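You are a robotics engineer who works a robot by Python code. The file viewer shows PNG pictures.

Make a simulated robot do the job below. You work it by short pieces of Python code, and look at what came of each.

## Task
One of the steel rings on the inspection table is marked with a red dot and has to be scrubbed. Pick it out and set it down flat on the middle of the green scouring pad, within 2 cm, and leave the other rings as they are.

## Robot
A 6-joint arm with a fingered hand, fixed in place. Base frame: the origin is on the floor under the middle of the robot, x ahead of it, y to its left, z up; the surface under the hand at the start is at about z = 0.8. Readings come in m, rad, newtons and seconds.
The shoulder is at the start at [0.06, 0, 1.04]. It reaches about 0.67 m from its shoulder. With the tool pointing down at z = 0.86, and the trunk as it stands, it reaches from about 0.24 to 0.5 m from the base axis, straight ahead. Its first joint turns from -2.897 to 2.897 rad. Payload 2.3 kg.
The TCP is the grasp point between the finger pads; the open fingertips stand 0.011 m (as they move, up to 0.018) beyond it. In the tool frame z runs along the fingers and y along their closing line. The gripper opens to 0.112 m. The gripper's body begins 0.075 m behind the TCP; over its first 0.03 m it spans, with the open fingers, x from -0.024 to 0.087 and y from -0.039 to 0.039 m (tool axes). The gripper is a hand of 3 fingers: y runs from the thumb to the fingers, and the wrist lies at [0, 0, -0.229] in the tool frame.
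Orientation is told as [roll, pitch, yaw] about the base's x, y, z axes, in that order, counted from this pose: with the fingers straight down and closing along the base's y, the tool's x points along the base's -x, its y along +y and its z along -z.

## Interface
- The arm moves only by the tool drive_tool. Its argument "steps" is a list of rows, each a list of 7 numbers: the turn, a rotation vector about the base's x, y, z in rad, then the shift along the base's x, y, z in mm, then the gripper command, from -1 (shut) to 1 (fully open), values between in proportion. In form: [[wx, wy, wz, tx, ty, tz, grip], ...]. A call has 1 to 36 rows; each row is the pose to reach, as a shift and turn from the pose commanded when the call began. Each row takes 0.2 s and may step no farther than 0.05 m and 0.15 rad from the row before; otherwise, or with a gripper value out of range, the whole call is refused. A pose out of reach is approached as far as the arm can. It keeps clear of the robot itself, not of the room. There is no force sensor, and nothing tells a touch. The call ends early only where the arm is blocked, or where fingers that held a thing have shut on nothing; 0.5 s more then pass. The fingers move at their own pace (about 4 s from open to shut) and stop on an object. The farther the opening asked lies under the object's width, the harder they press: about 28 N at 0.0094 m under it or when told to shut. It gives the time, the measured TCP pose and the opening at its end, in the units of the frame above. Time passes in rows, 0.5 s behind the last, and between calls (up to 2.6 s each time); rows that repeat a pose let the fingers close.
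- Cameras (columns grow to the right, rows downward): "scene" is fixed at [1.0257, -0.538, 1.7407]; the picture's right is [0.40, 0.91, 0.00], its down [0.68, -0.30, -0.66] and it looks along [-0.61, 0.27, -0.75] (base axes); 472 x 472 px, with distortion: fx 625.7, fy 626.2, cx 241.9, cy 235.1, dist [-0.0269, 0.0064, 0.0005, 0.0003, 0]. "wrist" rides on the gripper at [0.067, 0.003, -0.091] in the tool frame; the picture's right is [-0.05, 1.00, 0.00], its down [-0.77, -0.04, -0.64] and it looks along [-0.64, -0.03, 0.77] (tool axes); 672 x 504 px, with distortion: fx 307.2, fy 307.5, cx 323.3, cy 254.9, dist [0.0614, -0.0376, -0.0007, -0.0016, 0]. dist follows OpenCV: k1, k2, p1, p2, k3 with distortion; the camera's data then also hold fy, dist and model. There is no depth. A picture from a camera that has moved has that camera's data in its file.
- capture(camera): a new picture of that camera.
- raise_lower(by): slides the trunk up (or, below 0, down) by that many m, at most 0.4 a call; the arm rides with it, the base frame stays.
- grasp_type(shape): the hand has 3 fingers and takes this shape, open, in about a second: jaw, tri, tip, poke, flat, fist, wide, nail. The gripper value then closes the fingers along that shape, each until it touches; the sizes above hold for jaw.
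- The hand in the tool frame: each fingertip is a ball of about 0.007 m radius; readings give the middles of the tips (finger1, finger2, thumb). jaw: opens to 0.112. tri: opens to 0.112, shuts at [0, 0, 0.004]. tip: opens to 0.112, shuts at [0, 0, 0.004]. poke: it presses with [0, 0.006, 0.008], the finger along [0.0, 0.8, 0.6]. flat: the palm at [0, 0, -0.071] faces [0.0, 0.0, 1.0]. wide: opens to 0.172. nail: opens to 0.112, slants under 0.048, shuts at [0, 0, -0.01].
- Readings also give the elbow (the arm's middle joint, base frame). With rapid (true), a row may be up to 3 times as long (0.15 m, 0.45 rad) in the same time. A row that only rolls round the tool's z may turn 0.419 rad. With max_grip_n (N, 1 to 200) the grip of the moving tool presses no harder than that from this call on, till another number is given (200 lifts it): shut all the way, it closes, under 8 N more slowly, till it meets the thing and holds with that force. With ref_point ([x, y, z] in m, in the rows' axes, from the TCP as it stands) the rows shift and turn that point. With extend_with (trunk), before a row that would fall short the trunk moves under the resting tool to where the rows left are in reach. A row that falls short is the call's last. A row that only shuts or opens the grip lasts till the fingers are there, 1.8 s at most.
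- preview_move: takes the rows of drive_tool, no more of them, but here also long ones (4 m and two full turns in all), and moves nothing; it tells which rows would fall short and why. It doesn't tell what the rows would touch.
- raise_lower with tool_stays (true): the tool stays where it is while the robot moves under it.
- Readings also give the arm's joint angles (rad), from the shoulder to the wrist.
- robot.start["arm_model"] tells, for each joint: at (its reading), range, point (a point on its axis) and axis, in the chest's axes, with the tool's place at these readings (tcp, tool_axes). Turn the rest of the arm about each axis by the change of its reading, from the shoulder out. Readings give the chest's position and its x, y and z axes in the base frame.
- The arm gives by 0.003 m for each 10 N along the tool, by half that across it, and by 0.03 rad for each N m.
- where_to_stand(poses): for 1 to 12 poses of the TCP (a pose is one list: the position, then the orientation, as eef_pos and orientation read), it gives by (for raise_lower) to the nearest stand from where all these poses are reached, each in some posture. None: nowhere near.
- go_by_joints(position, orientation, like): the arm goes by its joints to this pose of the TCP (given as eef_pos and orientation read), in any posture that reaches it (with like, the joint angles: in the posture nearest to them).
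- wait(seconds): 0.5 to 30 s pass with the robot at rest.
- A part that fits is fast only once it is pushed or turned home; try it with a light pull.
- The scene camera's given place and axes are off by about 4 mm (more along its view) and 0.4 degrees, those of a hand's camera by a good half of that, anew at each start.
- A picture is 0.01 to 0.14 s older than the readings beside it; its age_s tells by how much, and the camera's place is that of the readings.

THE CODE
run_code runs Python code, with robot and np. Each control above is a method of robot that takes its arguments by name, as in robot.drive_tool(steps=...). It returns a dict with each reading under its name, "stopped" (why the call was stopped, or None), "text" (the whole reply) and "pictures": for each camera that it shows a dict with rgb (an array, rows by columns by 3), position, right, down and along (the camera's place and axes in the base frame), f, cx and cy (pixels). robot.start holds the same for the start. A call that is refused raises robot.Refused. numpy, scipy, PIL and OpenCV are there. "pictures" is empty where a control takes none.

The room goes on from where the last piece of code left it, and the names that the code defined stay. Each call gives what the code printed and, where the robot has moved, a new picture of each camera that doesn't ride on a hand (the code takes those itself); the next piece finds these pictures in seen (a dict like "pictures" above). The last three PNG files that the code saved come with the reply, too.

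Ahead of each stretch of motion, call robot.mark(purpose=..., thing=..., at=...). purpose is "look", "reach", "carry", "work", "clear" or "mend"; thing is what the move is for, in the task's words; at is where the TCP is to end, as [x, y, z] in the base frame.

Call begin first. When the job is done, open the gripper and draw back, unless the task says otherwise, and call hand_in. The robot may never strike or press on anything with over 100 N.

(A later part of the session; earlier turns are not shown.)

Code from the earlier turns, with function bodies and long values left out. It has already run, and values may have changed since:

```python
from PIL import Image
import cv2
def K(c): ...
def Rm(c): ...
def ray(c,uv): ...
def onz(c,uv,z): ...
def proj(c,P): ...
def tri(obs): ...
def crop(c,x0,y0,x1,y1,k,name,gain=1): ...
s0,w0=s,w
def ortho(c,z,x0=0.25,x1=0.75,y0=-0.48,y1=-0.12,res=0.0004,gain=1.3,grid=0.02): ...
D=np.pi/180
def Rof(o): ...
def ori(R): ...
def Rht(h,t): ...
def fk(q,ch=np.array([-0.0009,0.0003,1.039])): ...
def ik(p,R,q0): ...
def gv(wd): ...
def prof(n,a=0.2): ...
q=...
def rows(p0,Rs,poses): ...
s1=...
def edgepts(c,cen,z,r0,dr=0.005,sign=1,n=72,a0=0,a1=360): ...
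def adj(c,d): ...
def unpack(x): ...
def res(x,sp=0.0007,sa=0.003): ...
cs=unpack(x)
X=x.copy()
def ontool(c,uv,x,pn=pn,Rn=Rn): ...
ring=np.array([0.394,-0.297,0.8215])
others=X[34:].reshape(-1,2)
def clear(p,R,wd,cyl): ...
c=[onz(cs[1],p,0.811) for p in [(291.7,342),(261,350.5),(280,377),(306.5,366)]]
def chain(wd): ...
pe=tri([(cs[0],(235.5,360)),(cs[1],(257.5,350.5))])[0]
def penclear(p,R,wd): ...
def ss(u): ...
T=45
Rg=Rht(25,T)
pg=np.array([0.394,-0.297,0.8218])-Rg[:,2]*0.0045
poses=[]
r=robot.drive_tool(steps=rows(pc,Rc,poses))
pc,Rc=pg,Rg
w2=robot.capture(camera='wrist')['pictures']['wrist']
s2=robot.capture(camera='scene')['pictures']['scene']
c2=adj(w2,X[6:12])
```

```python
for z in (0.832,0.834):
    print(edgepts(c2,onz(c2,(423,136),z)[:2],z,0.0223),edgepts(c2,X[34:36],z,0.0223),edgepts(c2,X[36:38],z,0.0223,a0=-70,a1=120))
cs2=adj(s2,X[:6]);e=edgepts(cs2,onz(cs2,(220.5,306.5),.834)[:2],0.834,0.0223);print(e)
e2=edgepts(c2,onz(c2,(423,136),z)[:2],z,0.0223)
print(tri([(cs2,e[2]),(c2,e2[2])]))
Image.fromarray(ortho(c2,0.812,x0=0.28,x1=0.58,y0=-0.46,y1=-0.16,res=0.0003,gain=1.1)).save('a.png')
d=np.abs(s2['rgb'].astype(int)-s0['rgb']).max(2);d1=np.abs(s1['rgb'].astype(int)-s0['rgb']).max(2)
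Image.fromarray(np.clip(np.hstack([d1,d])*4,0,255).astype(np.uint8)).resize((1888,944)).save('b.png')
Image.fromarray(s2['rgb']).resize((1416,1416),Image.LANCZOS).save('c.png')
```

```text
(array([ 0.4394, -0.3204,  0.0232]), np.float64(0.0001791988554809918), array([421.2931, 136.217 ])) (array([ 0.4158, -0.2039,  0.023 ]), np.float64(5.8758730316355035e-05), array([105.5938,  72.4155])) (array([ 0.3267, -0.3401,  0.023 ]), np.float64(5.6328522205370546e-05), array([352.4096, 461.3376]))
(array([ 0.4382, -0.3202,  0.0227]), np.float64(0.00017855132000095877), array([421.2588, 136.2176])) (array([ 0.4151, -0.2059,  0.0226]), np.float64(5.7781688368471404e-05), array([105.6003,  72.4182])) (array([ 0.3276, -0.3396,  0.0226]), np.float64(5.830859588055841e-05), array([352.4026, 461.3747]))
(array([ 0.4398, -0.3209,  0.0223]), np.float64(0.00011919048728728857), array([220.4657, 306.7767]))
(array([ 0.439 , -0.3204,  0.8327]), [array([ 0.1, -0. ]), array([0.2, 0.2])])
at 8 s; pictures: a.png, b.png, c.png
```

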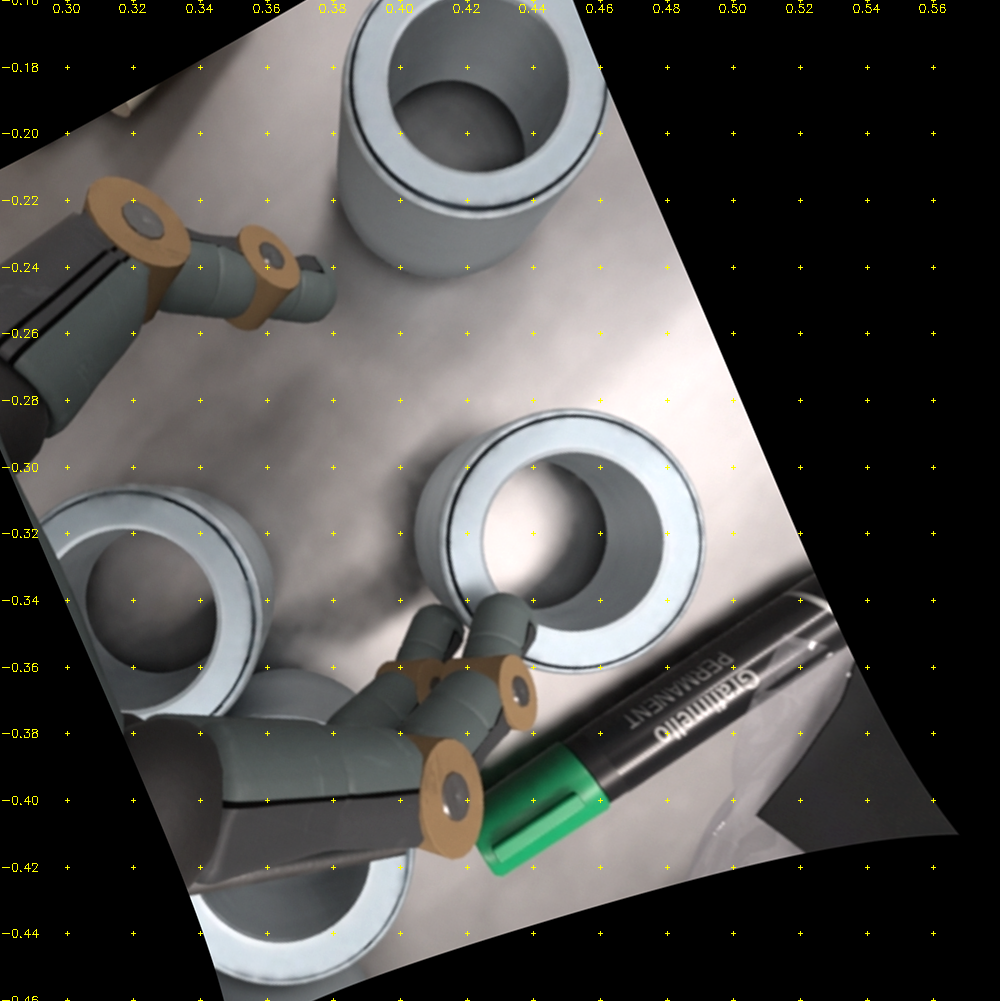

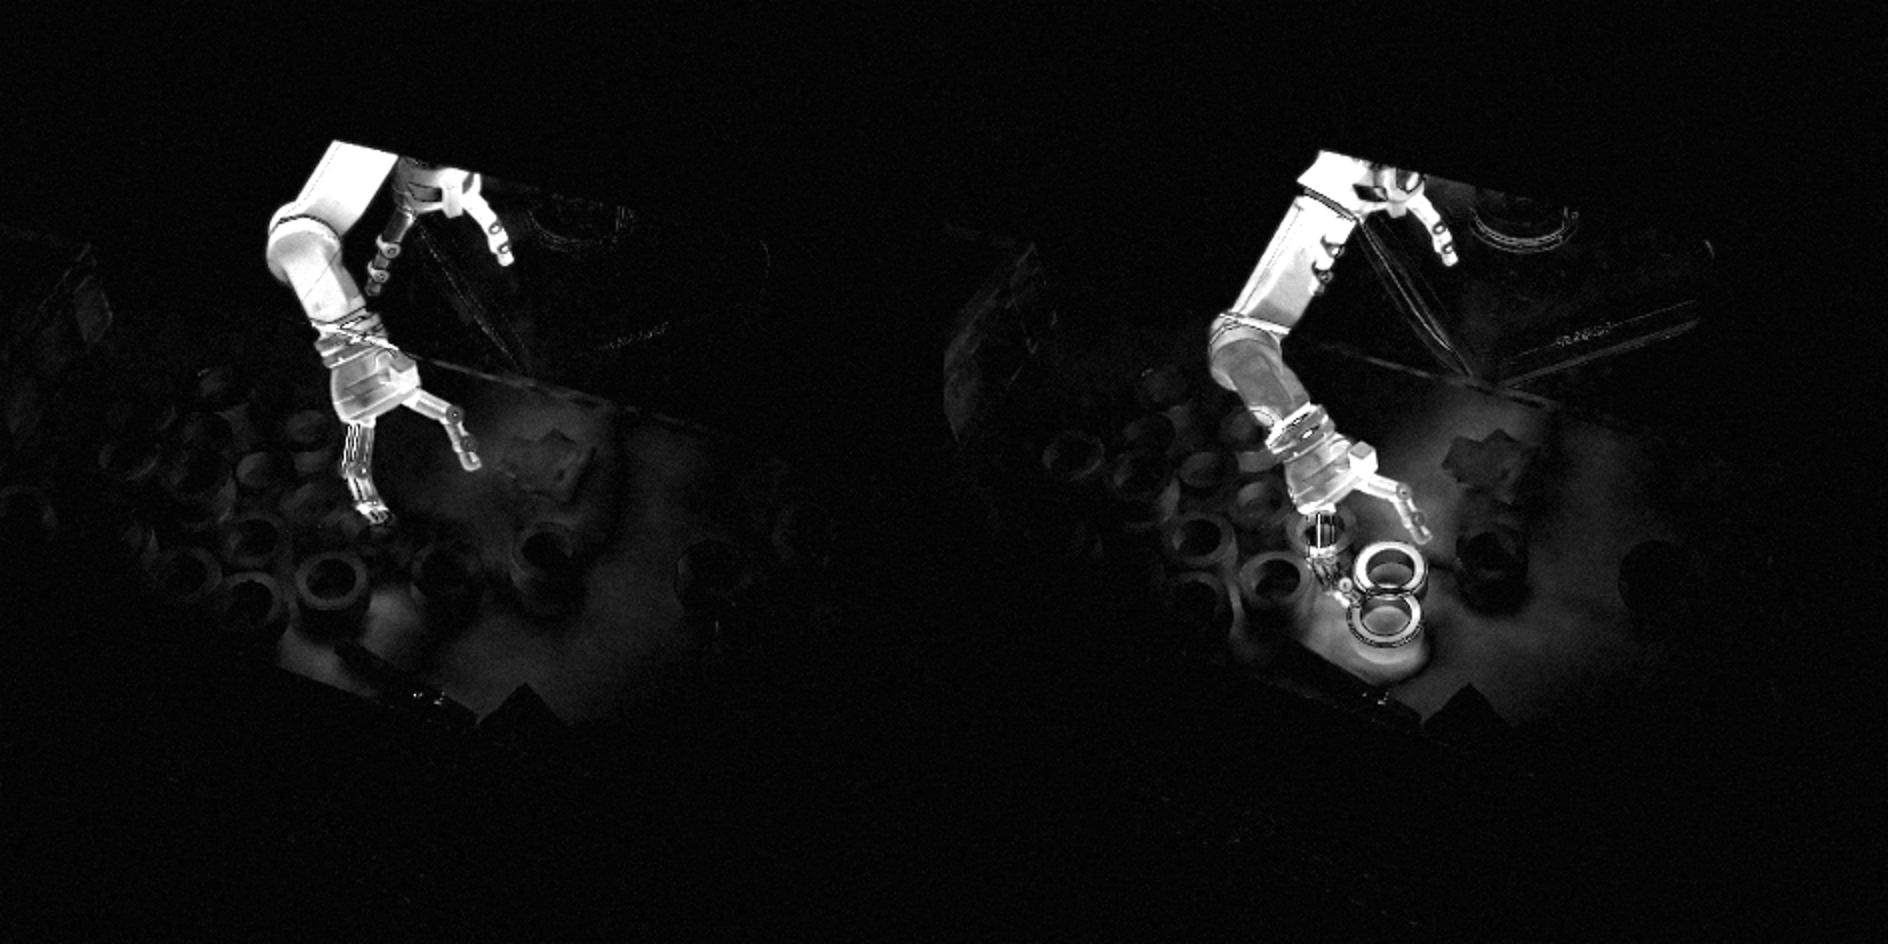

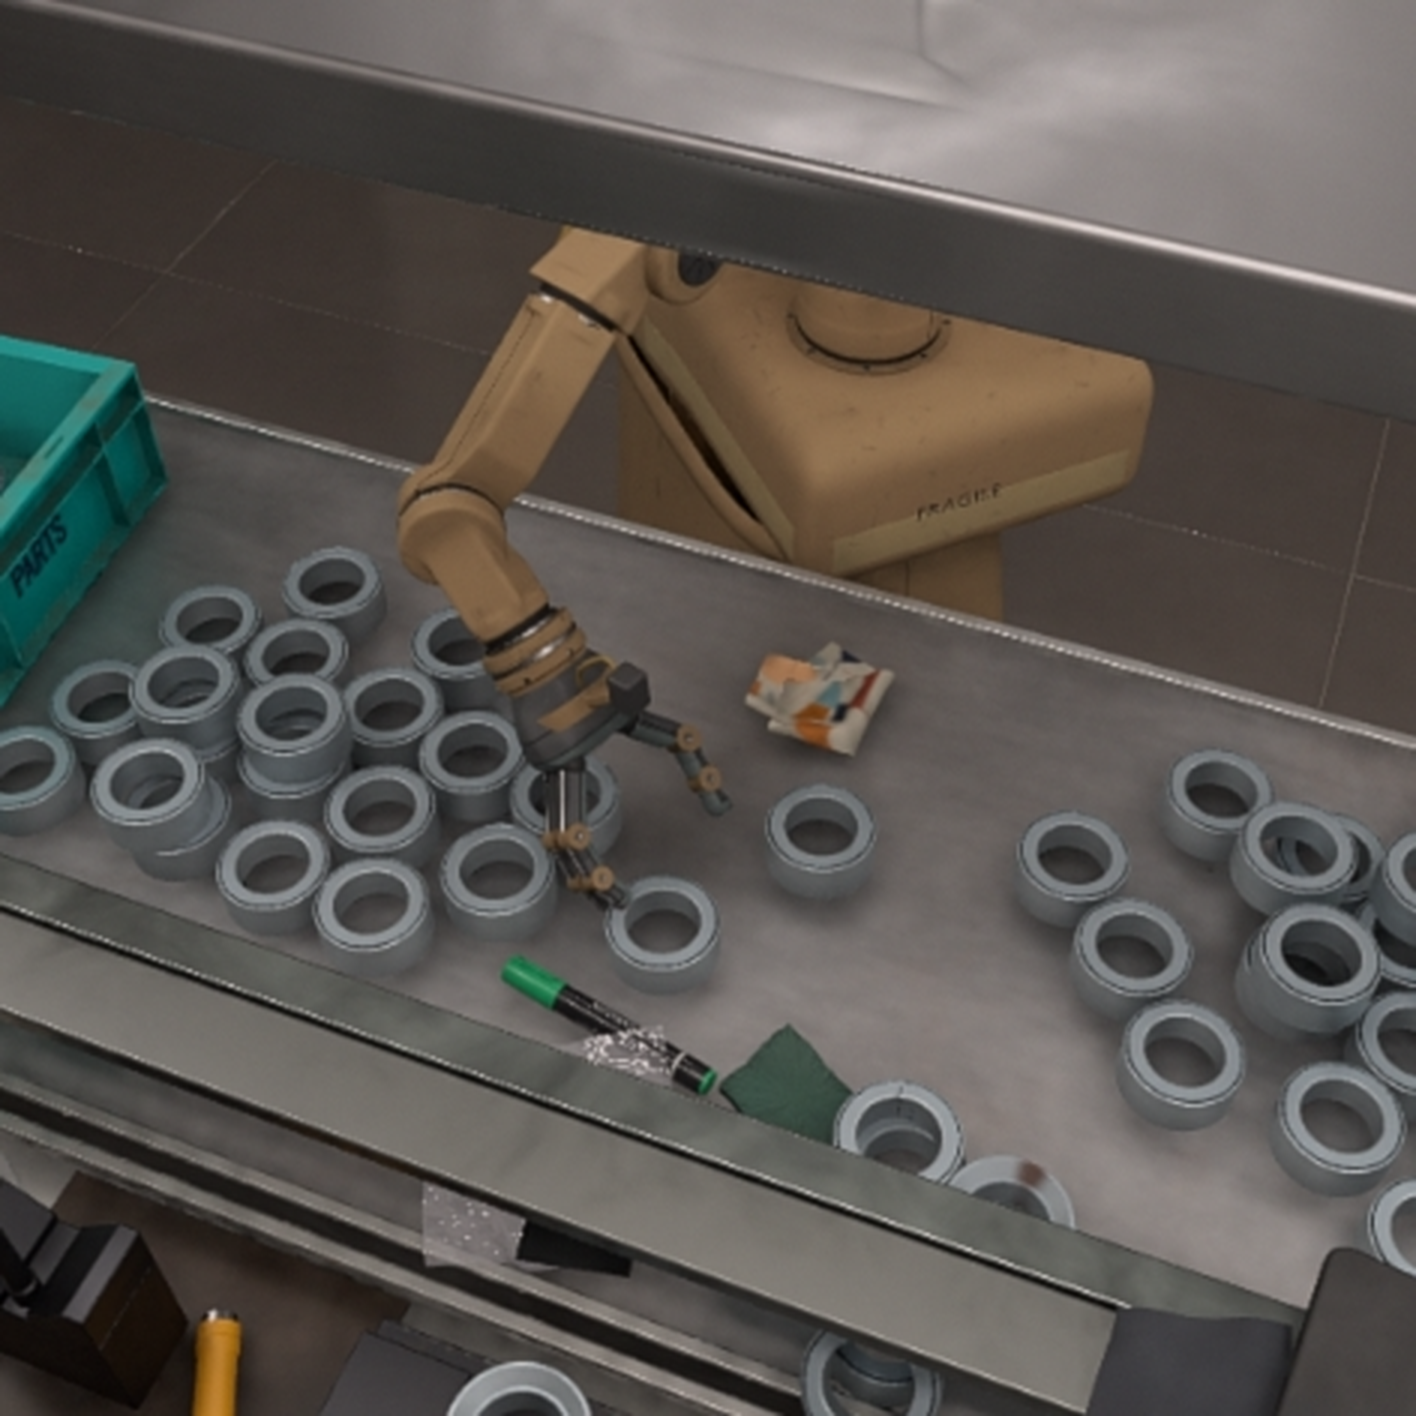

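```python
print(r['stopped'])
ring=np.array([0.4385,-0.3203,0.8215])
Hg=-5;Rg=Rht(Hg,T);pg=ring-Rg[:,2]*0.004
print(clear(pg,Rg,0.083,[(*o,0.834) for o in others[:4]]))
ptop=pg+[0,0,0.036]
poses=[]
for dz,a in ((.009,0),(.022,0),(.034,.03),(.041,.14),(.044,.33),(.044,.56),(.042,.78),(.039,.93),(.036,1)):
    p=pc+(pg-pc)*a+[0,0,dz];poses.append((p,Rht(25+(Hg-25)*a,T),gv(0.080 if a<.1 else 0.084)))
    print(clear(p,poses[-1][1],0.082,[(*ring[:2],0.834)]+[(*o,0.834) for o in others[:4]]))
robot.mark(purpose='mend',thing='steel ring with the red dot',at=[float(x) for x in ptop])
r=robot.drive_tool(steps=rows(pc,Rc,poses));print(r['text'])
pc,Rc=poses[-1][:2];print(pc,ori(Rc))
w3=robot.capture(camera='wrist')['pictures']['wrist'];s3=robot.capture(camera='scene')['pictures']['scene']
Image.fromarray(w3['rgb']).resize((1344,1008),Image.LANCZOS).save('a.png')
c3=adj(w3,X[6:12]);cs3=adj(s3,X[:6])
e=edgepts(cs3,ring[:2],0.8335,0.0223);e3=edgepts(c3,ring[:2],0.8335,0.0223);print(e,e3,tri([(cs3,e[2]),(c3,e3[2])]))
def tips(r): return np.array([np.array(r['eef_pos'])+Rof(r['orientation'])@np.array(t) for t in r['fingertips']])
print(tips(r))
```

```text
None
[0.0188 0.0252 0.0041 0.0691]
[-0.0035  0.0217  0.0229  0.0092  0.0554]
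[-0.0019  0.0232  0.0314  0.0177  0.0654]
[0.0081 0.028  0.0398 0.0264 0.075 ]
[0.0149 0.0306 0.046  0.0312 0.0813]
[0.018  0.0311 0.0509 0.0328 0.0855]
[0.0186 0.0318 0.0539 0.0327 0.0882]
[0.0178 0.0343 0.0553 0.0316 0.09  ]
[0.0162 0.037  0.055  0.03   0.0905]
[0.0144 0.0374 0.0537 0.0281 0.09  ]
t: 10.3
eef_pos: [0.4371, -0.3194, 0.8586]
orientation: [0.004, 0.782, 3.056]
grip_width: 0.0826
shape: jaw
fingertips: [[0.0101, 0.0472, 0.0039], [-0.01, 0.0492, 0.005], [-0.0001, -0.0484, 0.004]]
joint angles: [0.955, 0.944, 0.0, 1.405, 1.065, 0.696, -0.485]
elbow: [0.1748, -0.167, 1.1513]
joints allow a turn about the tool's z of: [3.491, -2.443]
trunk travel left (down, up): [-0.395, 0.195]
chest position: [-0.0, -0.0001, 1.0397]
chest axes: [[1.0, 0.0, 0.0005], [0.0, 1.0, -0.0001], [-0.0005, 0.0001, 1.0]]
[ 0.4357 -0.3201  0.8603] [0.     0.7854 3.0543]
(array([ 0.4395, -0.3208,  0.0223]), np.float64(0.0001174650894934827), array([220.4467, 306.7593])) (array([ 0.4386, -0.3195,  0.0225]), np.float64(4.978705851793955e-05), array([319.5327, 239.263 ])) (array([ 0.4387, -0.32  ,  0.8321]), [array([ 0.3, -0. ]), array([1.1, 0.2])])
[[ 0.4428 -0.3673  0.8631]
 [ 0.4292 -0.3681  0.8481]
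 [ 0.4441 -0.2714  0.8556]]
at 10 s; pictures: scene, a.png
```

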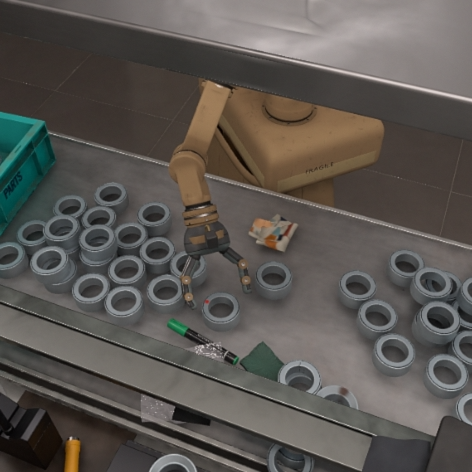

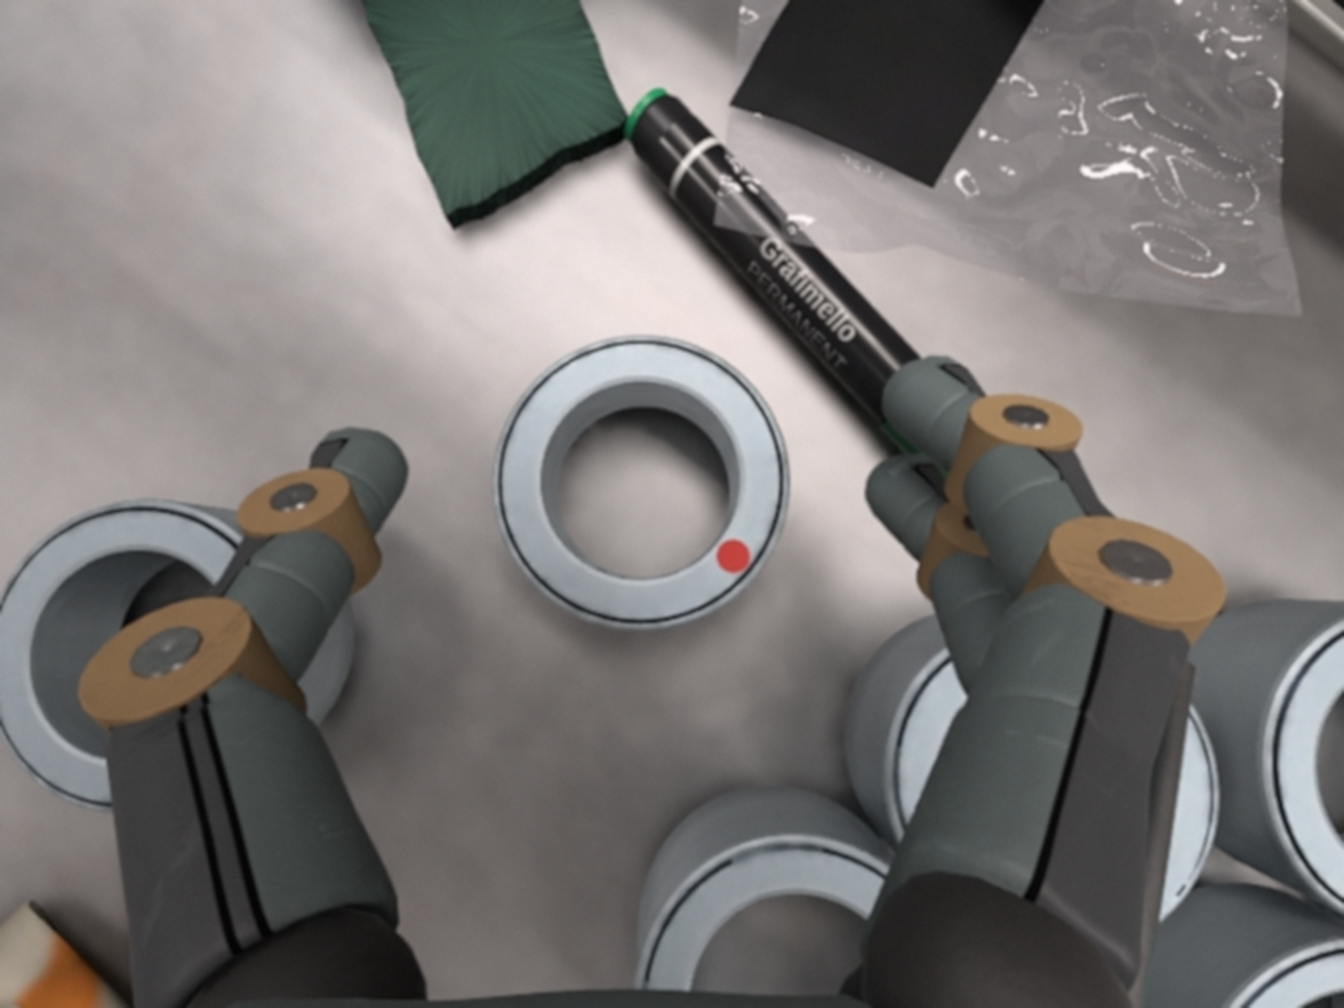

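```python
pg=pc+np.array([-0.001,0,-0.036])
poses=[(pc+(pg-pc)*u,Rc,gv(0.084 if u<.5 else 0.080)) for u in prof(5,0.35)]
robot.mark(purpose='reach',thing='steel ring with the red dot',at=[float(x) for x in pg])
r=robot.drive_tool(steps=rows(pc,Rc,poses));print(r['text']);pc=pg
w4=robot.capture(camera='wrist')['pictures']['wrist'];c4=adj(w4,X[6:12])
e4=edgepts(c4,ring[:2],0.8328,0.0224);t=tips(r);mid=(t[0]+t[1])/4+t[2]/2;print(e4,t,mid)
if e4[1]<0.0003 and np.linalg.norm(mid[:2]-e4[0][:2])<0.003:
    r=robot.drive_tool(steps=[[0,0,0,0,0,0,-1]],max_grip_n=25);print(r['text'])
w5=robot.capture(camera='wrist')['pictures']['wrist'];c5=adj(w5,X[6:12]);r5=r
print(edgepts(c5,ring[:2],0.8328,0.0224),tips(r))
Image.fromarray(w5['rgb']).resize((1344,1008),Image.LANCZOS).save('a.png')
s5=robot.capture(camera='scene')['pictures']['scene'];crop(s5,160,230,310,380,8,'b.png',1.3)
Image.fromarray(ortho(c3,0.810,x0=0.46,x1=0.72,y0=-0.40,y1=-0.20,res=0.00022,gain=1.1)).save('c.png')
```

```text
t: 11.6
eef_pos: [0.4348, -0.3195, 0.8251]
orientation: [0.006, 0.785, 3.057]
grip_width: 0.0795
shape: jaw
fingertips: [[0.01, 0.047, 0.004], [-0.0103, 0.0464, 0.0051], [0.0003, -0.0472, 0.0034]]
joint angles: [0.958, 1.049, 0.0, 1.382, 1.189, 0.675, -0.623]
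elbow: [0.1838, -0.1727, 1.1282]
joints allow a turn about the tool's z of: [3.665, -2.269]
trunk travel left (down, up): [-0.395, 0.195]
chest position: [-0.0, -0.0002, 1.0397]
chest axes: [[1.0, 0.0, 0.0005], [0.0, 1.0, 0.0], [-0.0005, 0.0, 1.0]]
(array([ 0.4373, -0.3203,  0.0223]), np.float64(8.341535326311308e-06), array([313.8401, 221.0747])) [[ 0.4405 -0.3672  0.8295]
 [ 0.427  -0.3654  0.8144]
 [ 0.4416 -0.2727  0.8227]] [ 0.4377 -0.3195  0.8223]
t: 13.2
eef_pos: [0.4348, -0.3194, 0.825]
orientation: [0.005, 0.784, 3.056]
grip_width: 0.0594
shape: jaw
fingertips: [[0.0104, 0.0363, 0.0039], [-0.0095, 0.0356, 0.0042], [0.0002, -0.0386, 0.003]]
joint angles: [0.956, 1.049, 0.0, 1.384, 1.189, 0.674, -0.623]
elbow: [0.1815, -0.1756, 1.1302]
joints allow a turn about the tool's z of: [3.665, -2.269]
trunk travel left (down, up): [-0.395, 0.195]
chest position: [-0.0, -0.0002, 1.0396]
chest axes: [[1.0, 0.0, 0.0005], [0.0, 1.0, 0.0], [-0.0005, 0.0, 1.0]]
(array([ 0.4373, -0.3202,  0.0223]), np.float64(1.556181237483134e-06), array([314.0614, 220.7773])) [[ 0.4416 -0.3564  0.8297]
 [ 0.4279 -0.3546  0.8154]
 [ 0.4405 -0.2812  0.8229]]
at 13 s; pictures: scene, a.png, b.png, c.png
```

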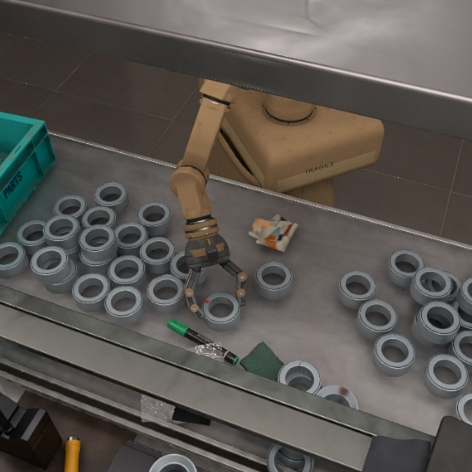

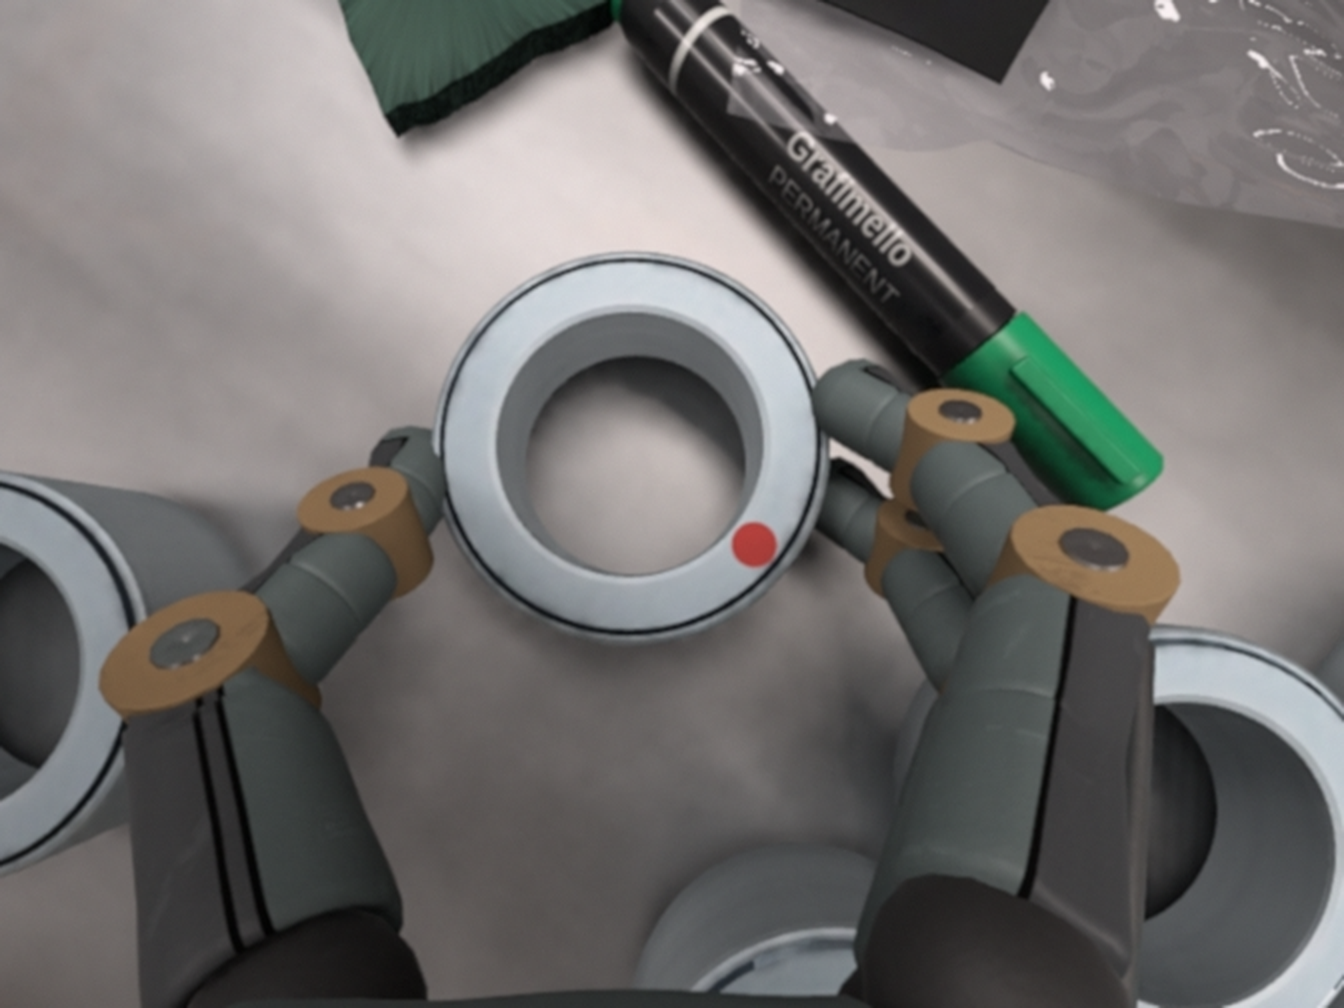

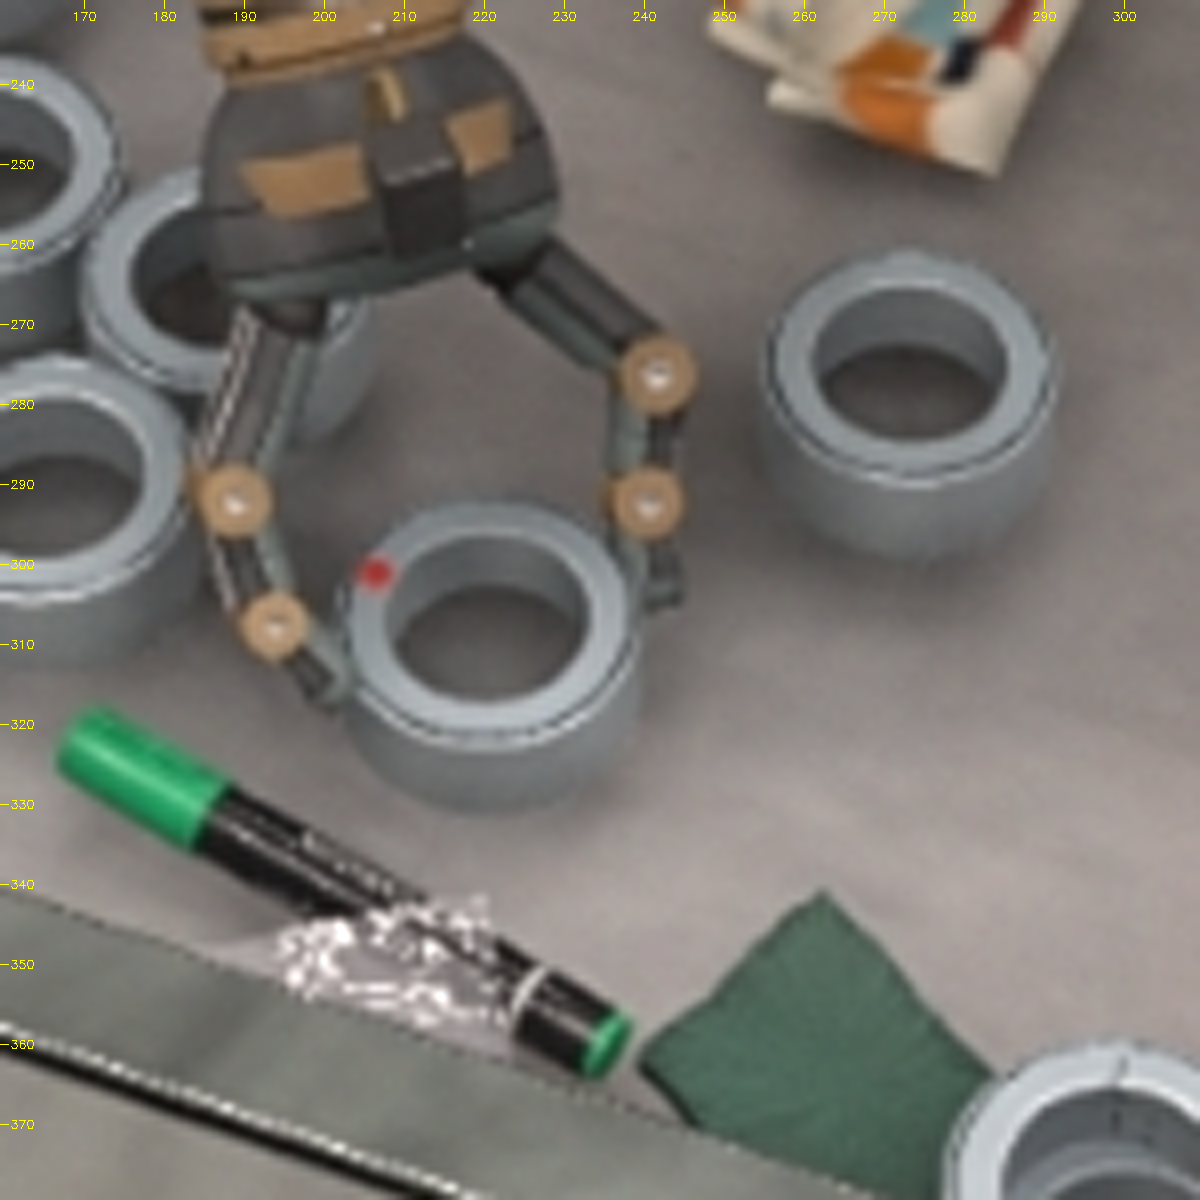

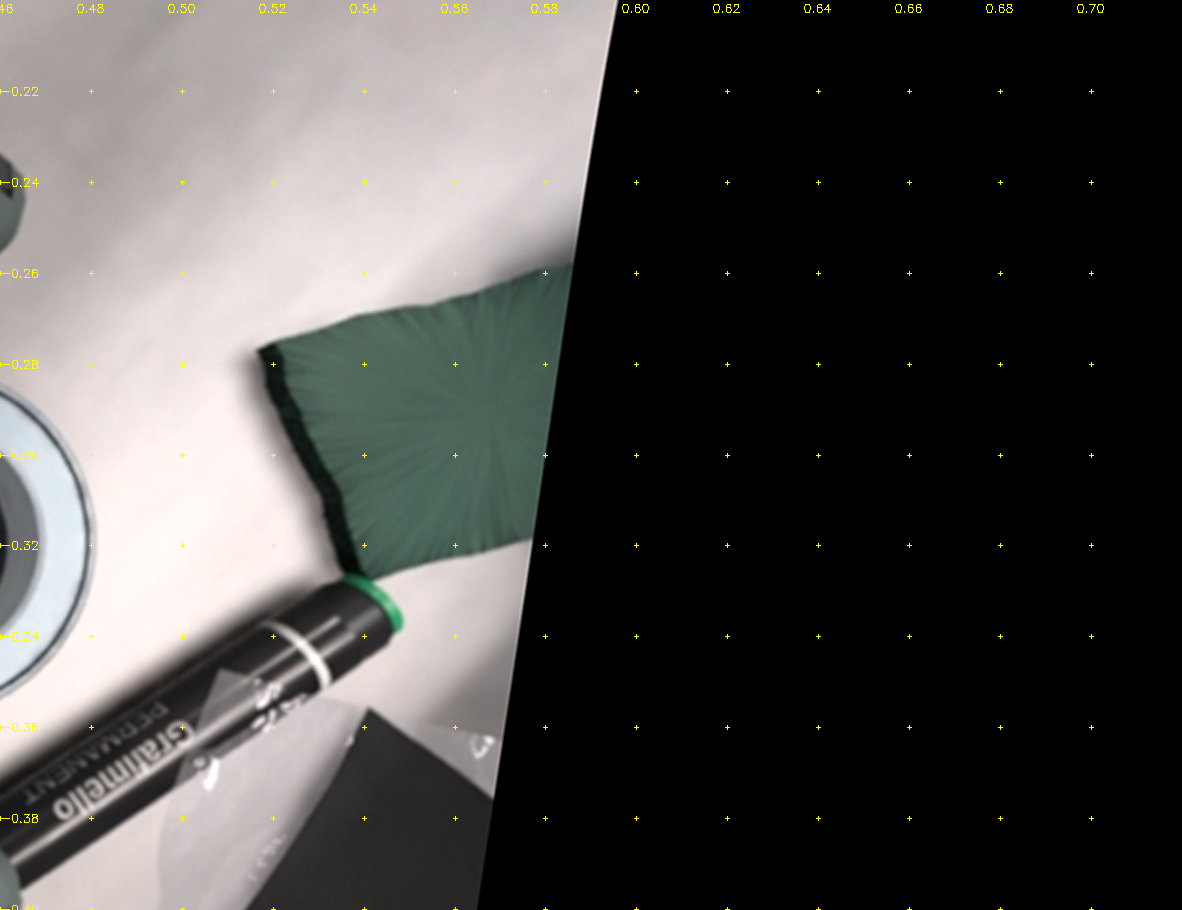

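```python
rc0=np.array([0.4375,-0.3202,0.8328]);pgrasp=pc.copy()
dxy=np.array([0.553,-0.293,0.8328])-rc0
poses=[]
for dz,a in ((.003,0),(.009,0),(.017,.02),(.025,.07),(.031,.16),(.035,.29),(.037,.44),(.037,.59),(.036,.73),(.034,.85),(.032,.93),(.030,.98),(.029,1)):
    poses.append((pc+dxy*a+[0,0,dz],Rc,-1))
tx=robot.preview_move(steps=rows(pc,Rc,poses+[(pc+dxy+[0.012,0,0.007],Rc,-1)]))['text'];print(tx)
if tx.startswith('every row'):
    robot.mark(purpose='carry',thing='steel ring with the red dot, to the green scouring pad',at=[float(x) for x in pc+dxy+[0.010,0,0.007]])
    r=robot.drive_tool(steps=rows(pc,Rc,poses));print(r['text']);pc=poses[-1][0];print(pc)
    w6=robot.capture(camera='wrist')['pictures']['wrist'];c6=adj(w6,X[6:12]);r6=r
    s6=robot.capture(camera='scene')['pictures']['scene'];crop(s6,190,260,350,420,8,'b.png',1.3)
    rc=rc0+np.array(r['eef_pos'])-r5['eef_pos'];print(rc,edgepts(c6,rc[:2],rc[2],0.0223))
    Image.fromarray(w6['rgb']).resize((1344,1008),Image.LANCZOS).save('a.png')
```

```text
every row is in reach
fingertips at the last pose, as now bent (base frame): [[0.57, -0.33, 0.836], [0.556, -0.328, 0.821], [0.568, -0.255, 0.829]]
t: 16.3
eef_pos: [0.5503, -0.2931, 0.8538]
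orientation: [0.004, 0.782, 3.055]
grip_width: 0.0594
shape: jaw
fingertips: [[0.0104, 0.0363, 0.0039], [-0.0095, 0.0356, 0.0042], [0.0002, -0.0386, 0.003]]
joint angles: [0.7, 1.264, 0.0, 0.754, 0.623, 0.689, 0.223]
elbow: [0.2327, -0.1469, 1.0816]
joints allow a turn about the tool's z of: [2.793, -3.142]
trunk travel left (down, up): [-0.395, 0.195]
chest position: [-0.0002, 0.0003, 1.039]
chest axes: [[1.0, 0.0, -0.0003], [0.0, 1.0, 0.0001], [0.0003, -0.0001, 1.0]]
[ 0.5502 -0.2929  0.8533]
[ 0.553  -0.2939  0.8616] (array([ 0.5544, -0.2907,  0.0222]), np.float64(5.34821676738597e-05), array([314.0395, 220.7279]))
at 16 s; pictures: scene, b.png, a.png
```

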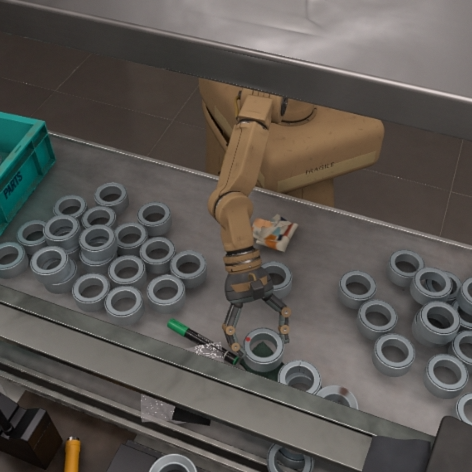

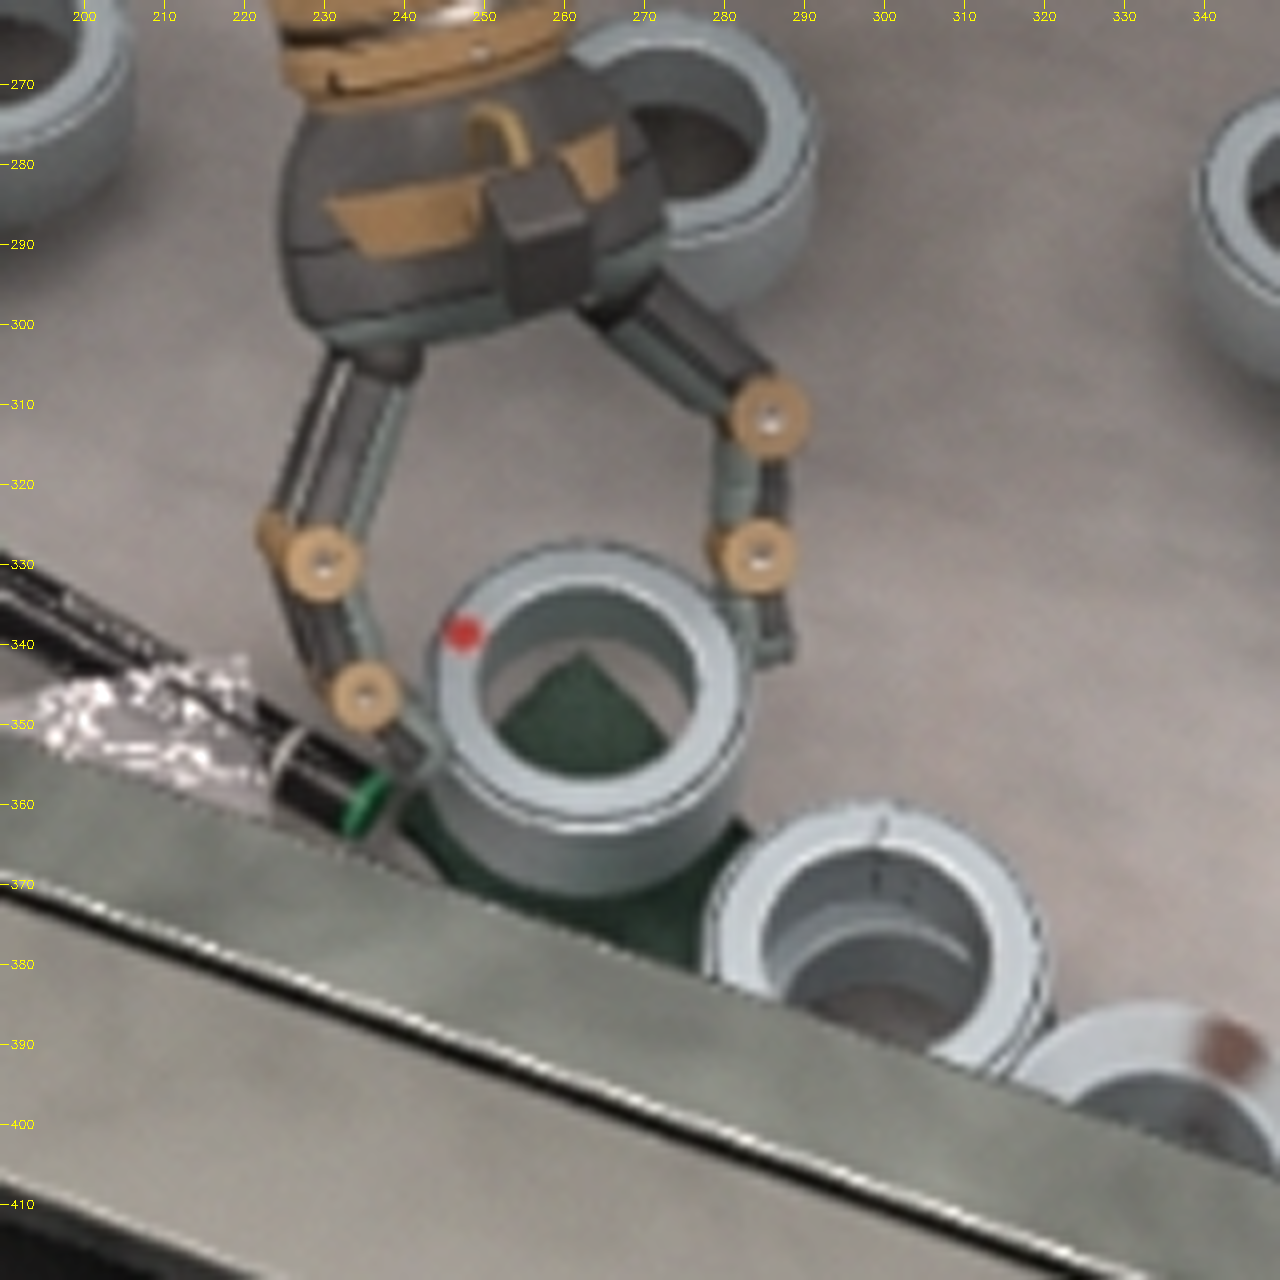

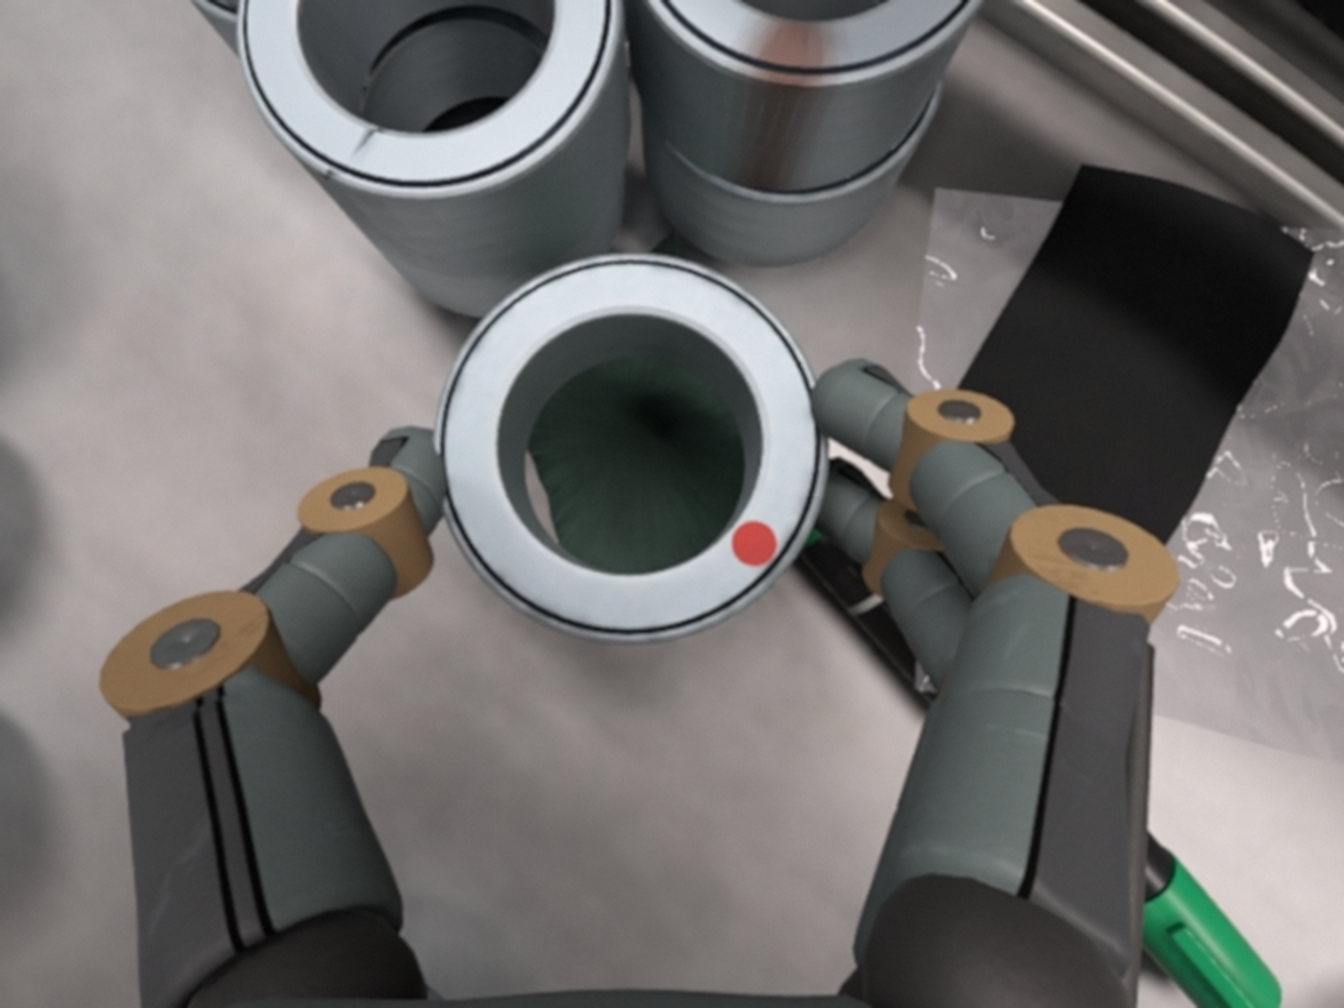

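```python
cs6=adj(s6,X[:6])
print('held scene',edgepts(cs6,rc[:2],rc[2],0.0223))
a=edgepts(c6,onz(c6,(213,5),0.863)[:2],0.863,0.0223,a0=85,a1=265);b=edgepts(cs6,(0.632,-0.267),0.863,0.0223,a0=10,a1=240);print('stackA',a,b)
print('stackB',[onz(c6,u,0.863) for u in [(330,12),(395,42),(470,15)]])
print('pad texture centre',onz(c6,(328,207),0.810),'far corner',onz(c6,(335,117),0.810),'pen',onz(c6,(409,270),0.815))
top=tri([(cs[0],(262.3,340.8)),(cs[1],(291.7,342)),(cs[2],(340.7,23.5)),(c3,(223.8,108)),(c5,(191,54))]);print(top)
for c,u in ((cs[2],(340.7,31)),(c3,(227.5,114)),(c5,(199,67.5))):
    d=ray(c,u);t=(top[0]-c['position'])[:2]@d[:2]/(d[:2]@d[:2]);print(c['position']+d*t)
Image.fromarray(ortho(c6,0.8625,x0=0.46,x1=0.72,y0=-0.40,y1=-0.20,res=0.00022,gain=1.1)).save('a.png')
im=cv2.resize(w2['rgb'][0:250,0:530],None,fx=3,fy=3,interpolation=cv2.INTER_CUBIC)
for ce in (edgepts(c2,X[34:36],0.8328,0.0223)[0],edgepts(c2,ring[:2],0.8328,0.0223)[0]):
  for z,col in ((0.8318,(255,255,0)),(0.805,(0,255,0)),(0.80,(255,0,0))):
        aa=np.linspace(0,6.28,70)
        for u in proj(c2,np.c_[ce[0]+.0338*np.cos(aa),ce[1]+.0338*np.sin(aa),np.full(70,z)]): cv2.circle(im,(int((u[0]+.5)*3),int((u[1]+.5)*3)),1,col,-1)
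Image.fromarray(im).save('b.png')
```

```text
held scene (array([ 0.5541, -0.2929,  0.0224]), np.float64(0.00012082689294895879), array([262.9151, 344.8594]))
stackA (array([ 0.6342, -0.2646,  0.0227]), np.float64(4.9705684320115046e-06), array([212.1871,   4.2436])) (array([ 0.632 , -0.267 ,  0.0224]), np.float64(6.046526194633528e-05), array([299.166 , 378.3171]))
stackB [array([ 0.6254, -0.3049,  0.863 ]), array([ 0.6114, -0.3254,  0.863 ]), array([ 0.6172, -0.3517,  0.863 ])]
pad texture centre [ 0.5715 -0.2967  0.81  ] far corner [ 0.6177 -0.306   0.81  ] pen [ 0.5349 -0.3312  0.815 ]
(array([ 0.5192, -0.2767,  0.8115]), [array([-0.2, -0.2]), array([ 0.6, -0.2]), array([0.3, 0.3]), array([ 0.7, -0.2]), array([-0.2, -1.3])])
[ 0.5192 -0.2766  0.8053]
[ 0.519  -0.2763  0.8058]
[ 0.519  -0.2764  0.8029]
at 16 s; pictures: a.png, b.png
```

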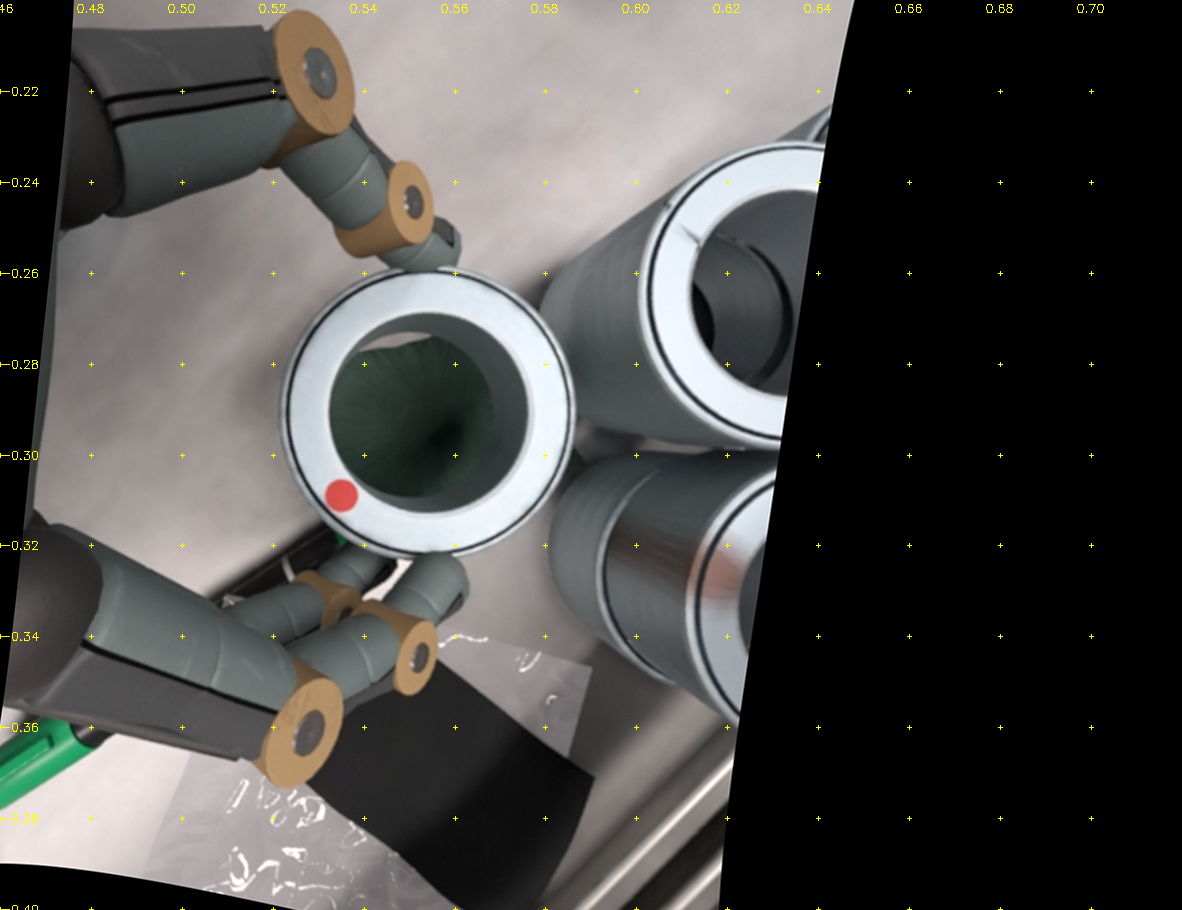

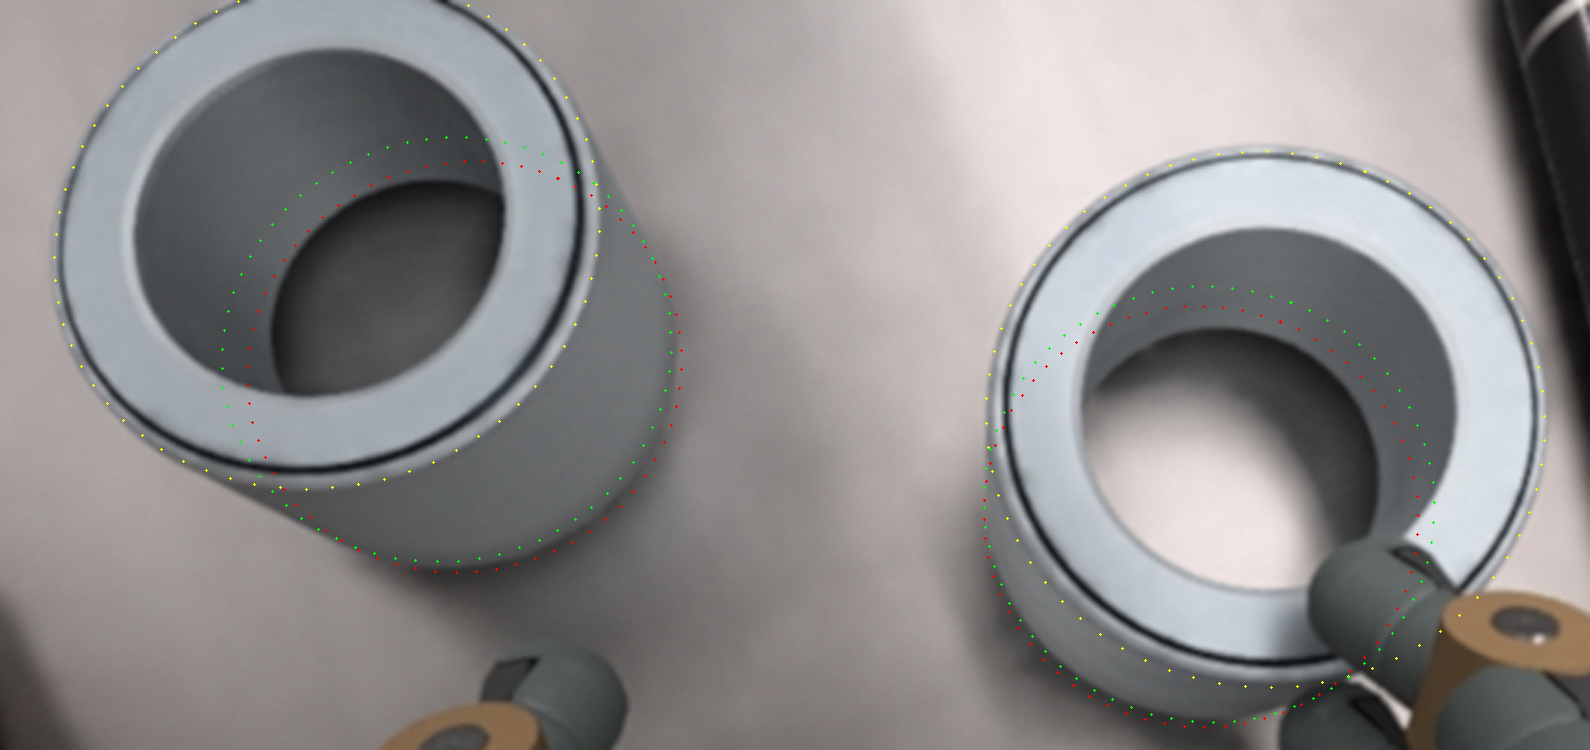

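```python
pp=np.array([pc[0]+0.011,pc[1]-0.0003,pgrasp[2]+0.0062])
poses=[]
for a,u in ((.2,.06),(.55,.22),(.85,.45),(1,.67),(1,.84),(1,.95),(1,1)):
    p=pc+(pp-pc)*a;p[2]=pc[2]+(pp[2]-pc[2])*u;poses.append((p,Rc,-1))
robot.mark(purpose='carry',thing='steel ring with the red dot, onto the green scouring pad',at=[float(x) for x in pp])
r=robot.drive_tool(steps=rows(pc,Rc,poses));print(r['text']);pc=pp;print(pc)
w7=robot.capture(camera='wrist')['pictures']['wrist'];c7=adj(w7,X[6:12])
s7=robot.capture(camera='scene')['pictures']['scene'];crop(s7,190,260,350,420,8,'b.png',1.3);cs7=adj(s7,X[:6])
rc=rc0+np.array(r['eef_pos'])-r5['eef_pos'];print(rc,edgepts(c7,rc[:2],rc[2],0.0223),edgepts(cs7,rc[:2],rc[2],0.0223))
Image.fromarray(w7['rgb']).resize((1344,1008),Image.LANCZOS).save('a.png')
```

```text
t: 18.0
eef_pos: [0.5615, -0.2925, 0.8301]
orientation: [0.007, 0.784, 3.056]
grip_width: 0.0594
shape: jaw
fingertips: [[0.0104, 0.0363, 0.0039], [-0.0095, 0.0356, 0.0042], [0.0002, -0.0386, 0.003]]
joint angles: [0.684, 1.478, 0.0, 0.414, 0.473, 0.787, 0.356]
elbow: [0.238, -0.1454, 1.0325]
joints allow a turn about the tool's z of: [2.618, -3.316]
trunk travel left (down, up): [-0.395, 0.195]
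chest position: [-0.0003, 0.0004, 1.0391]
chest axes: [[1.0, 0.0, -0.0002], [0.0, 1.0, 0.0], [0.0002, 0.0, 1.0]]
[ 0.5612 -0.2932  0.8305]
[ 0.5642 -0.2933  0.8379] (array([ 0.566 , -0.2925,  0.0226]), np.float64(5.688924111383817e-05), array([314.0001, 220.6383])) (array([ 0.5654, -0.2938,  0.0223]), np.float64(0.00011843642199008825), array([264.9909, 358.0818]))
at 18 s; pictures: scene, b.png, a.png
```

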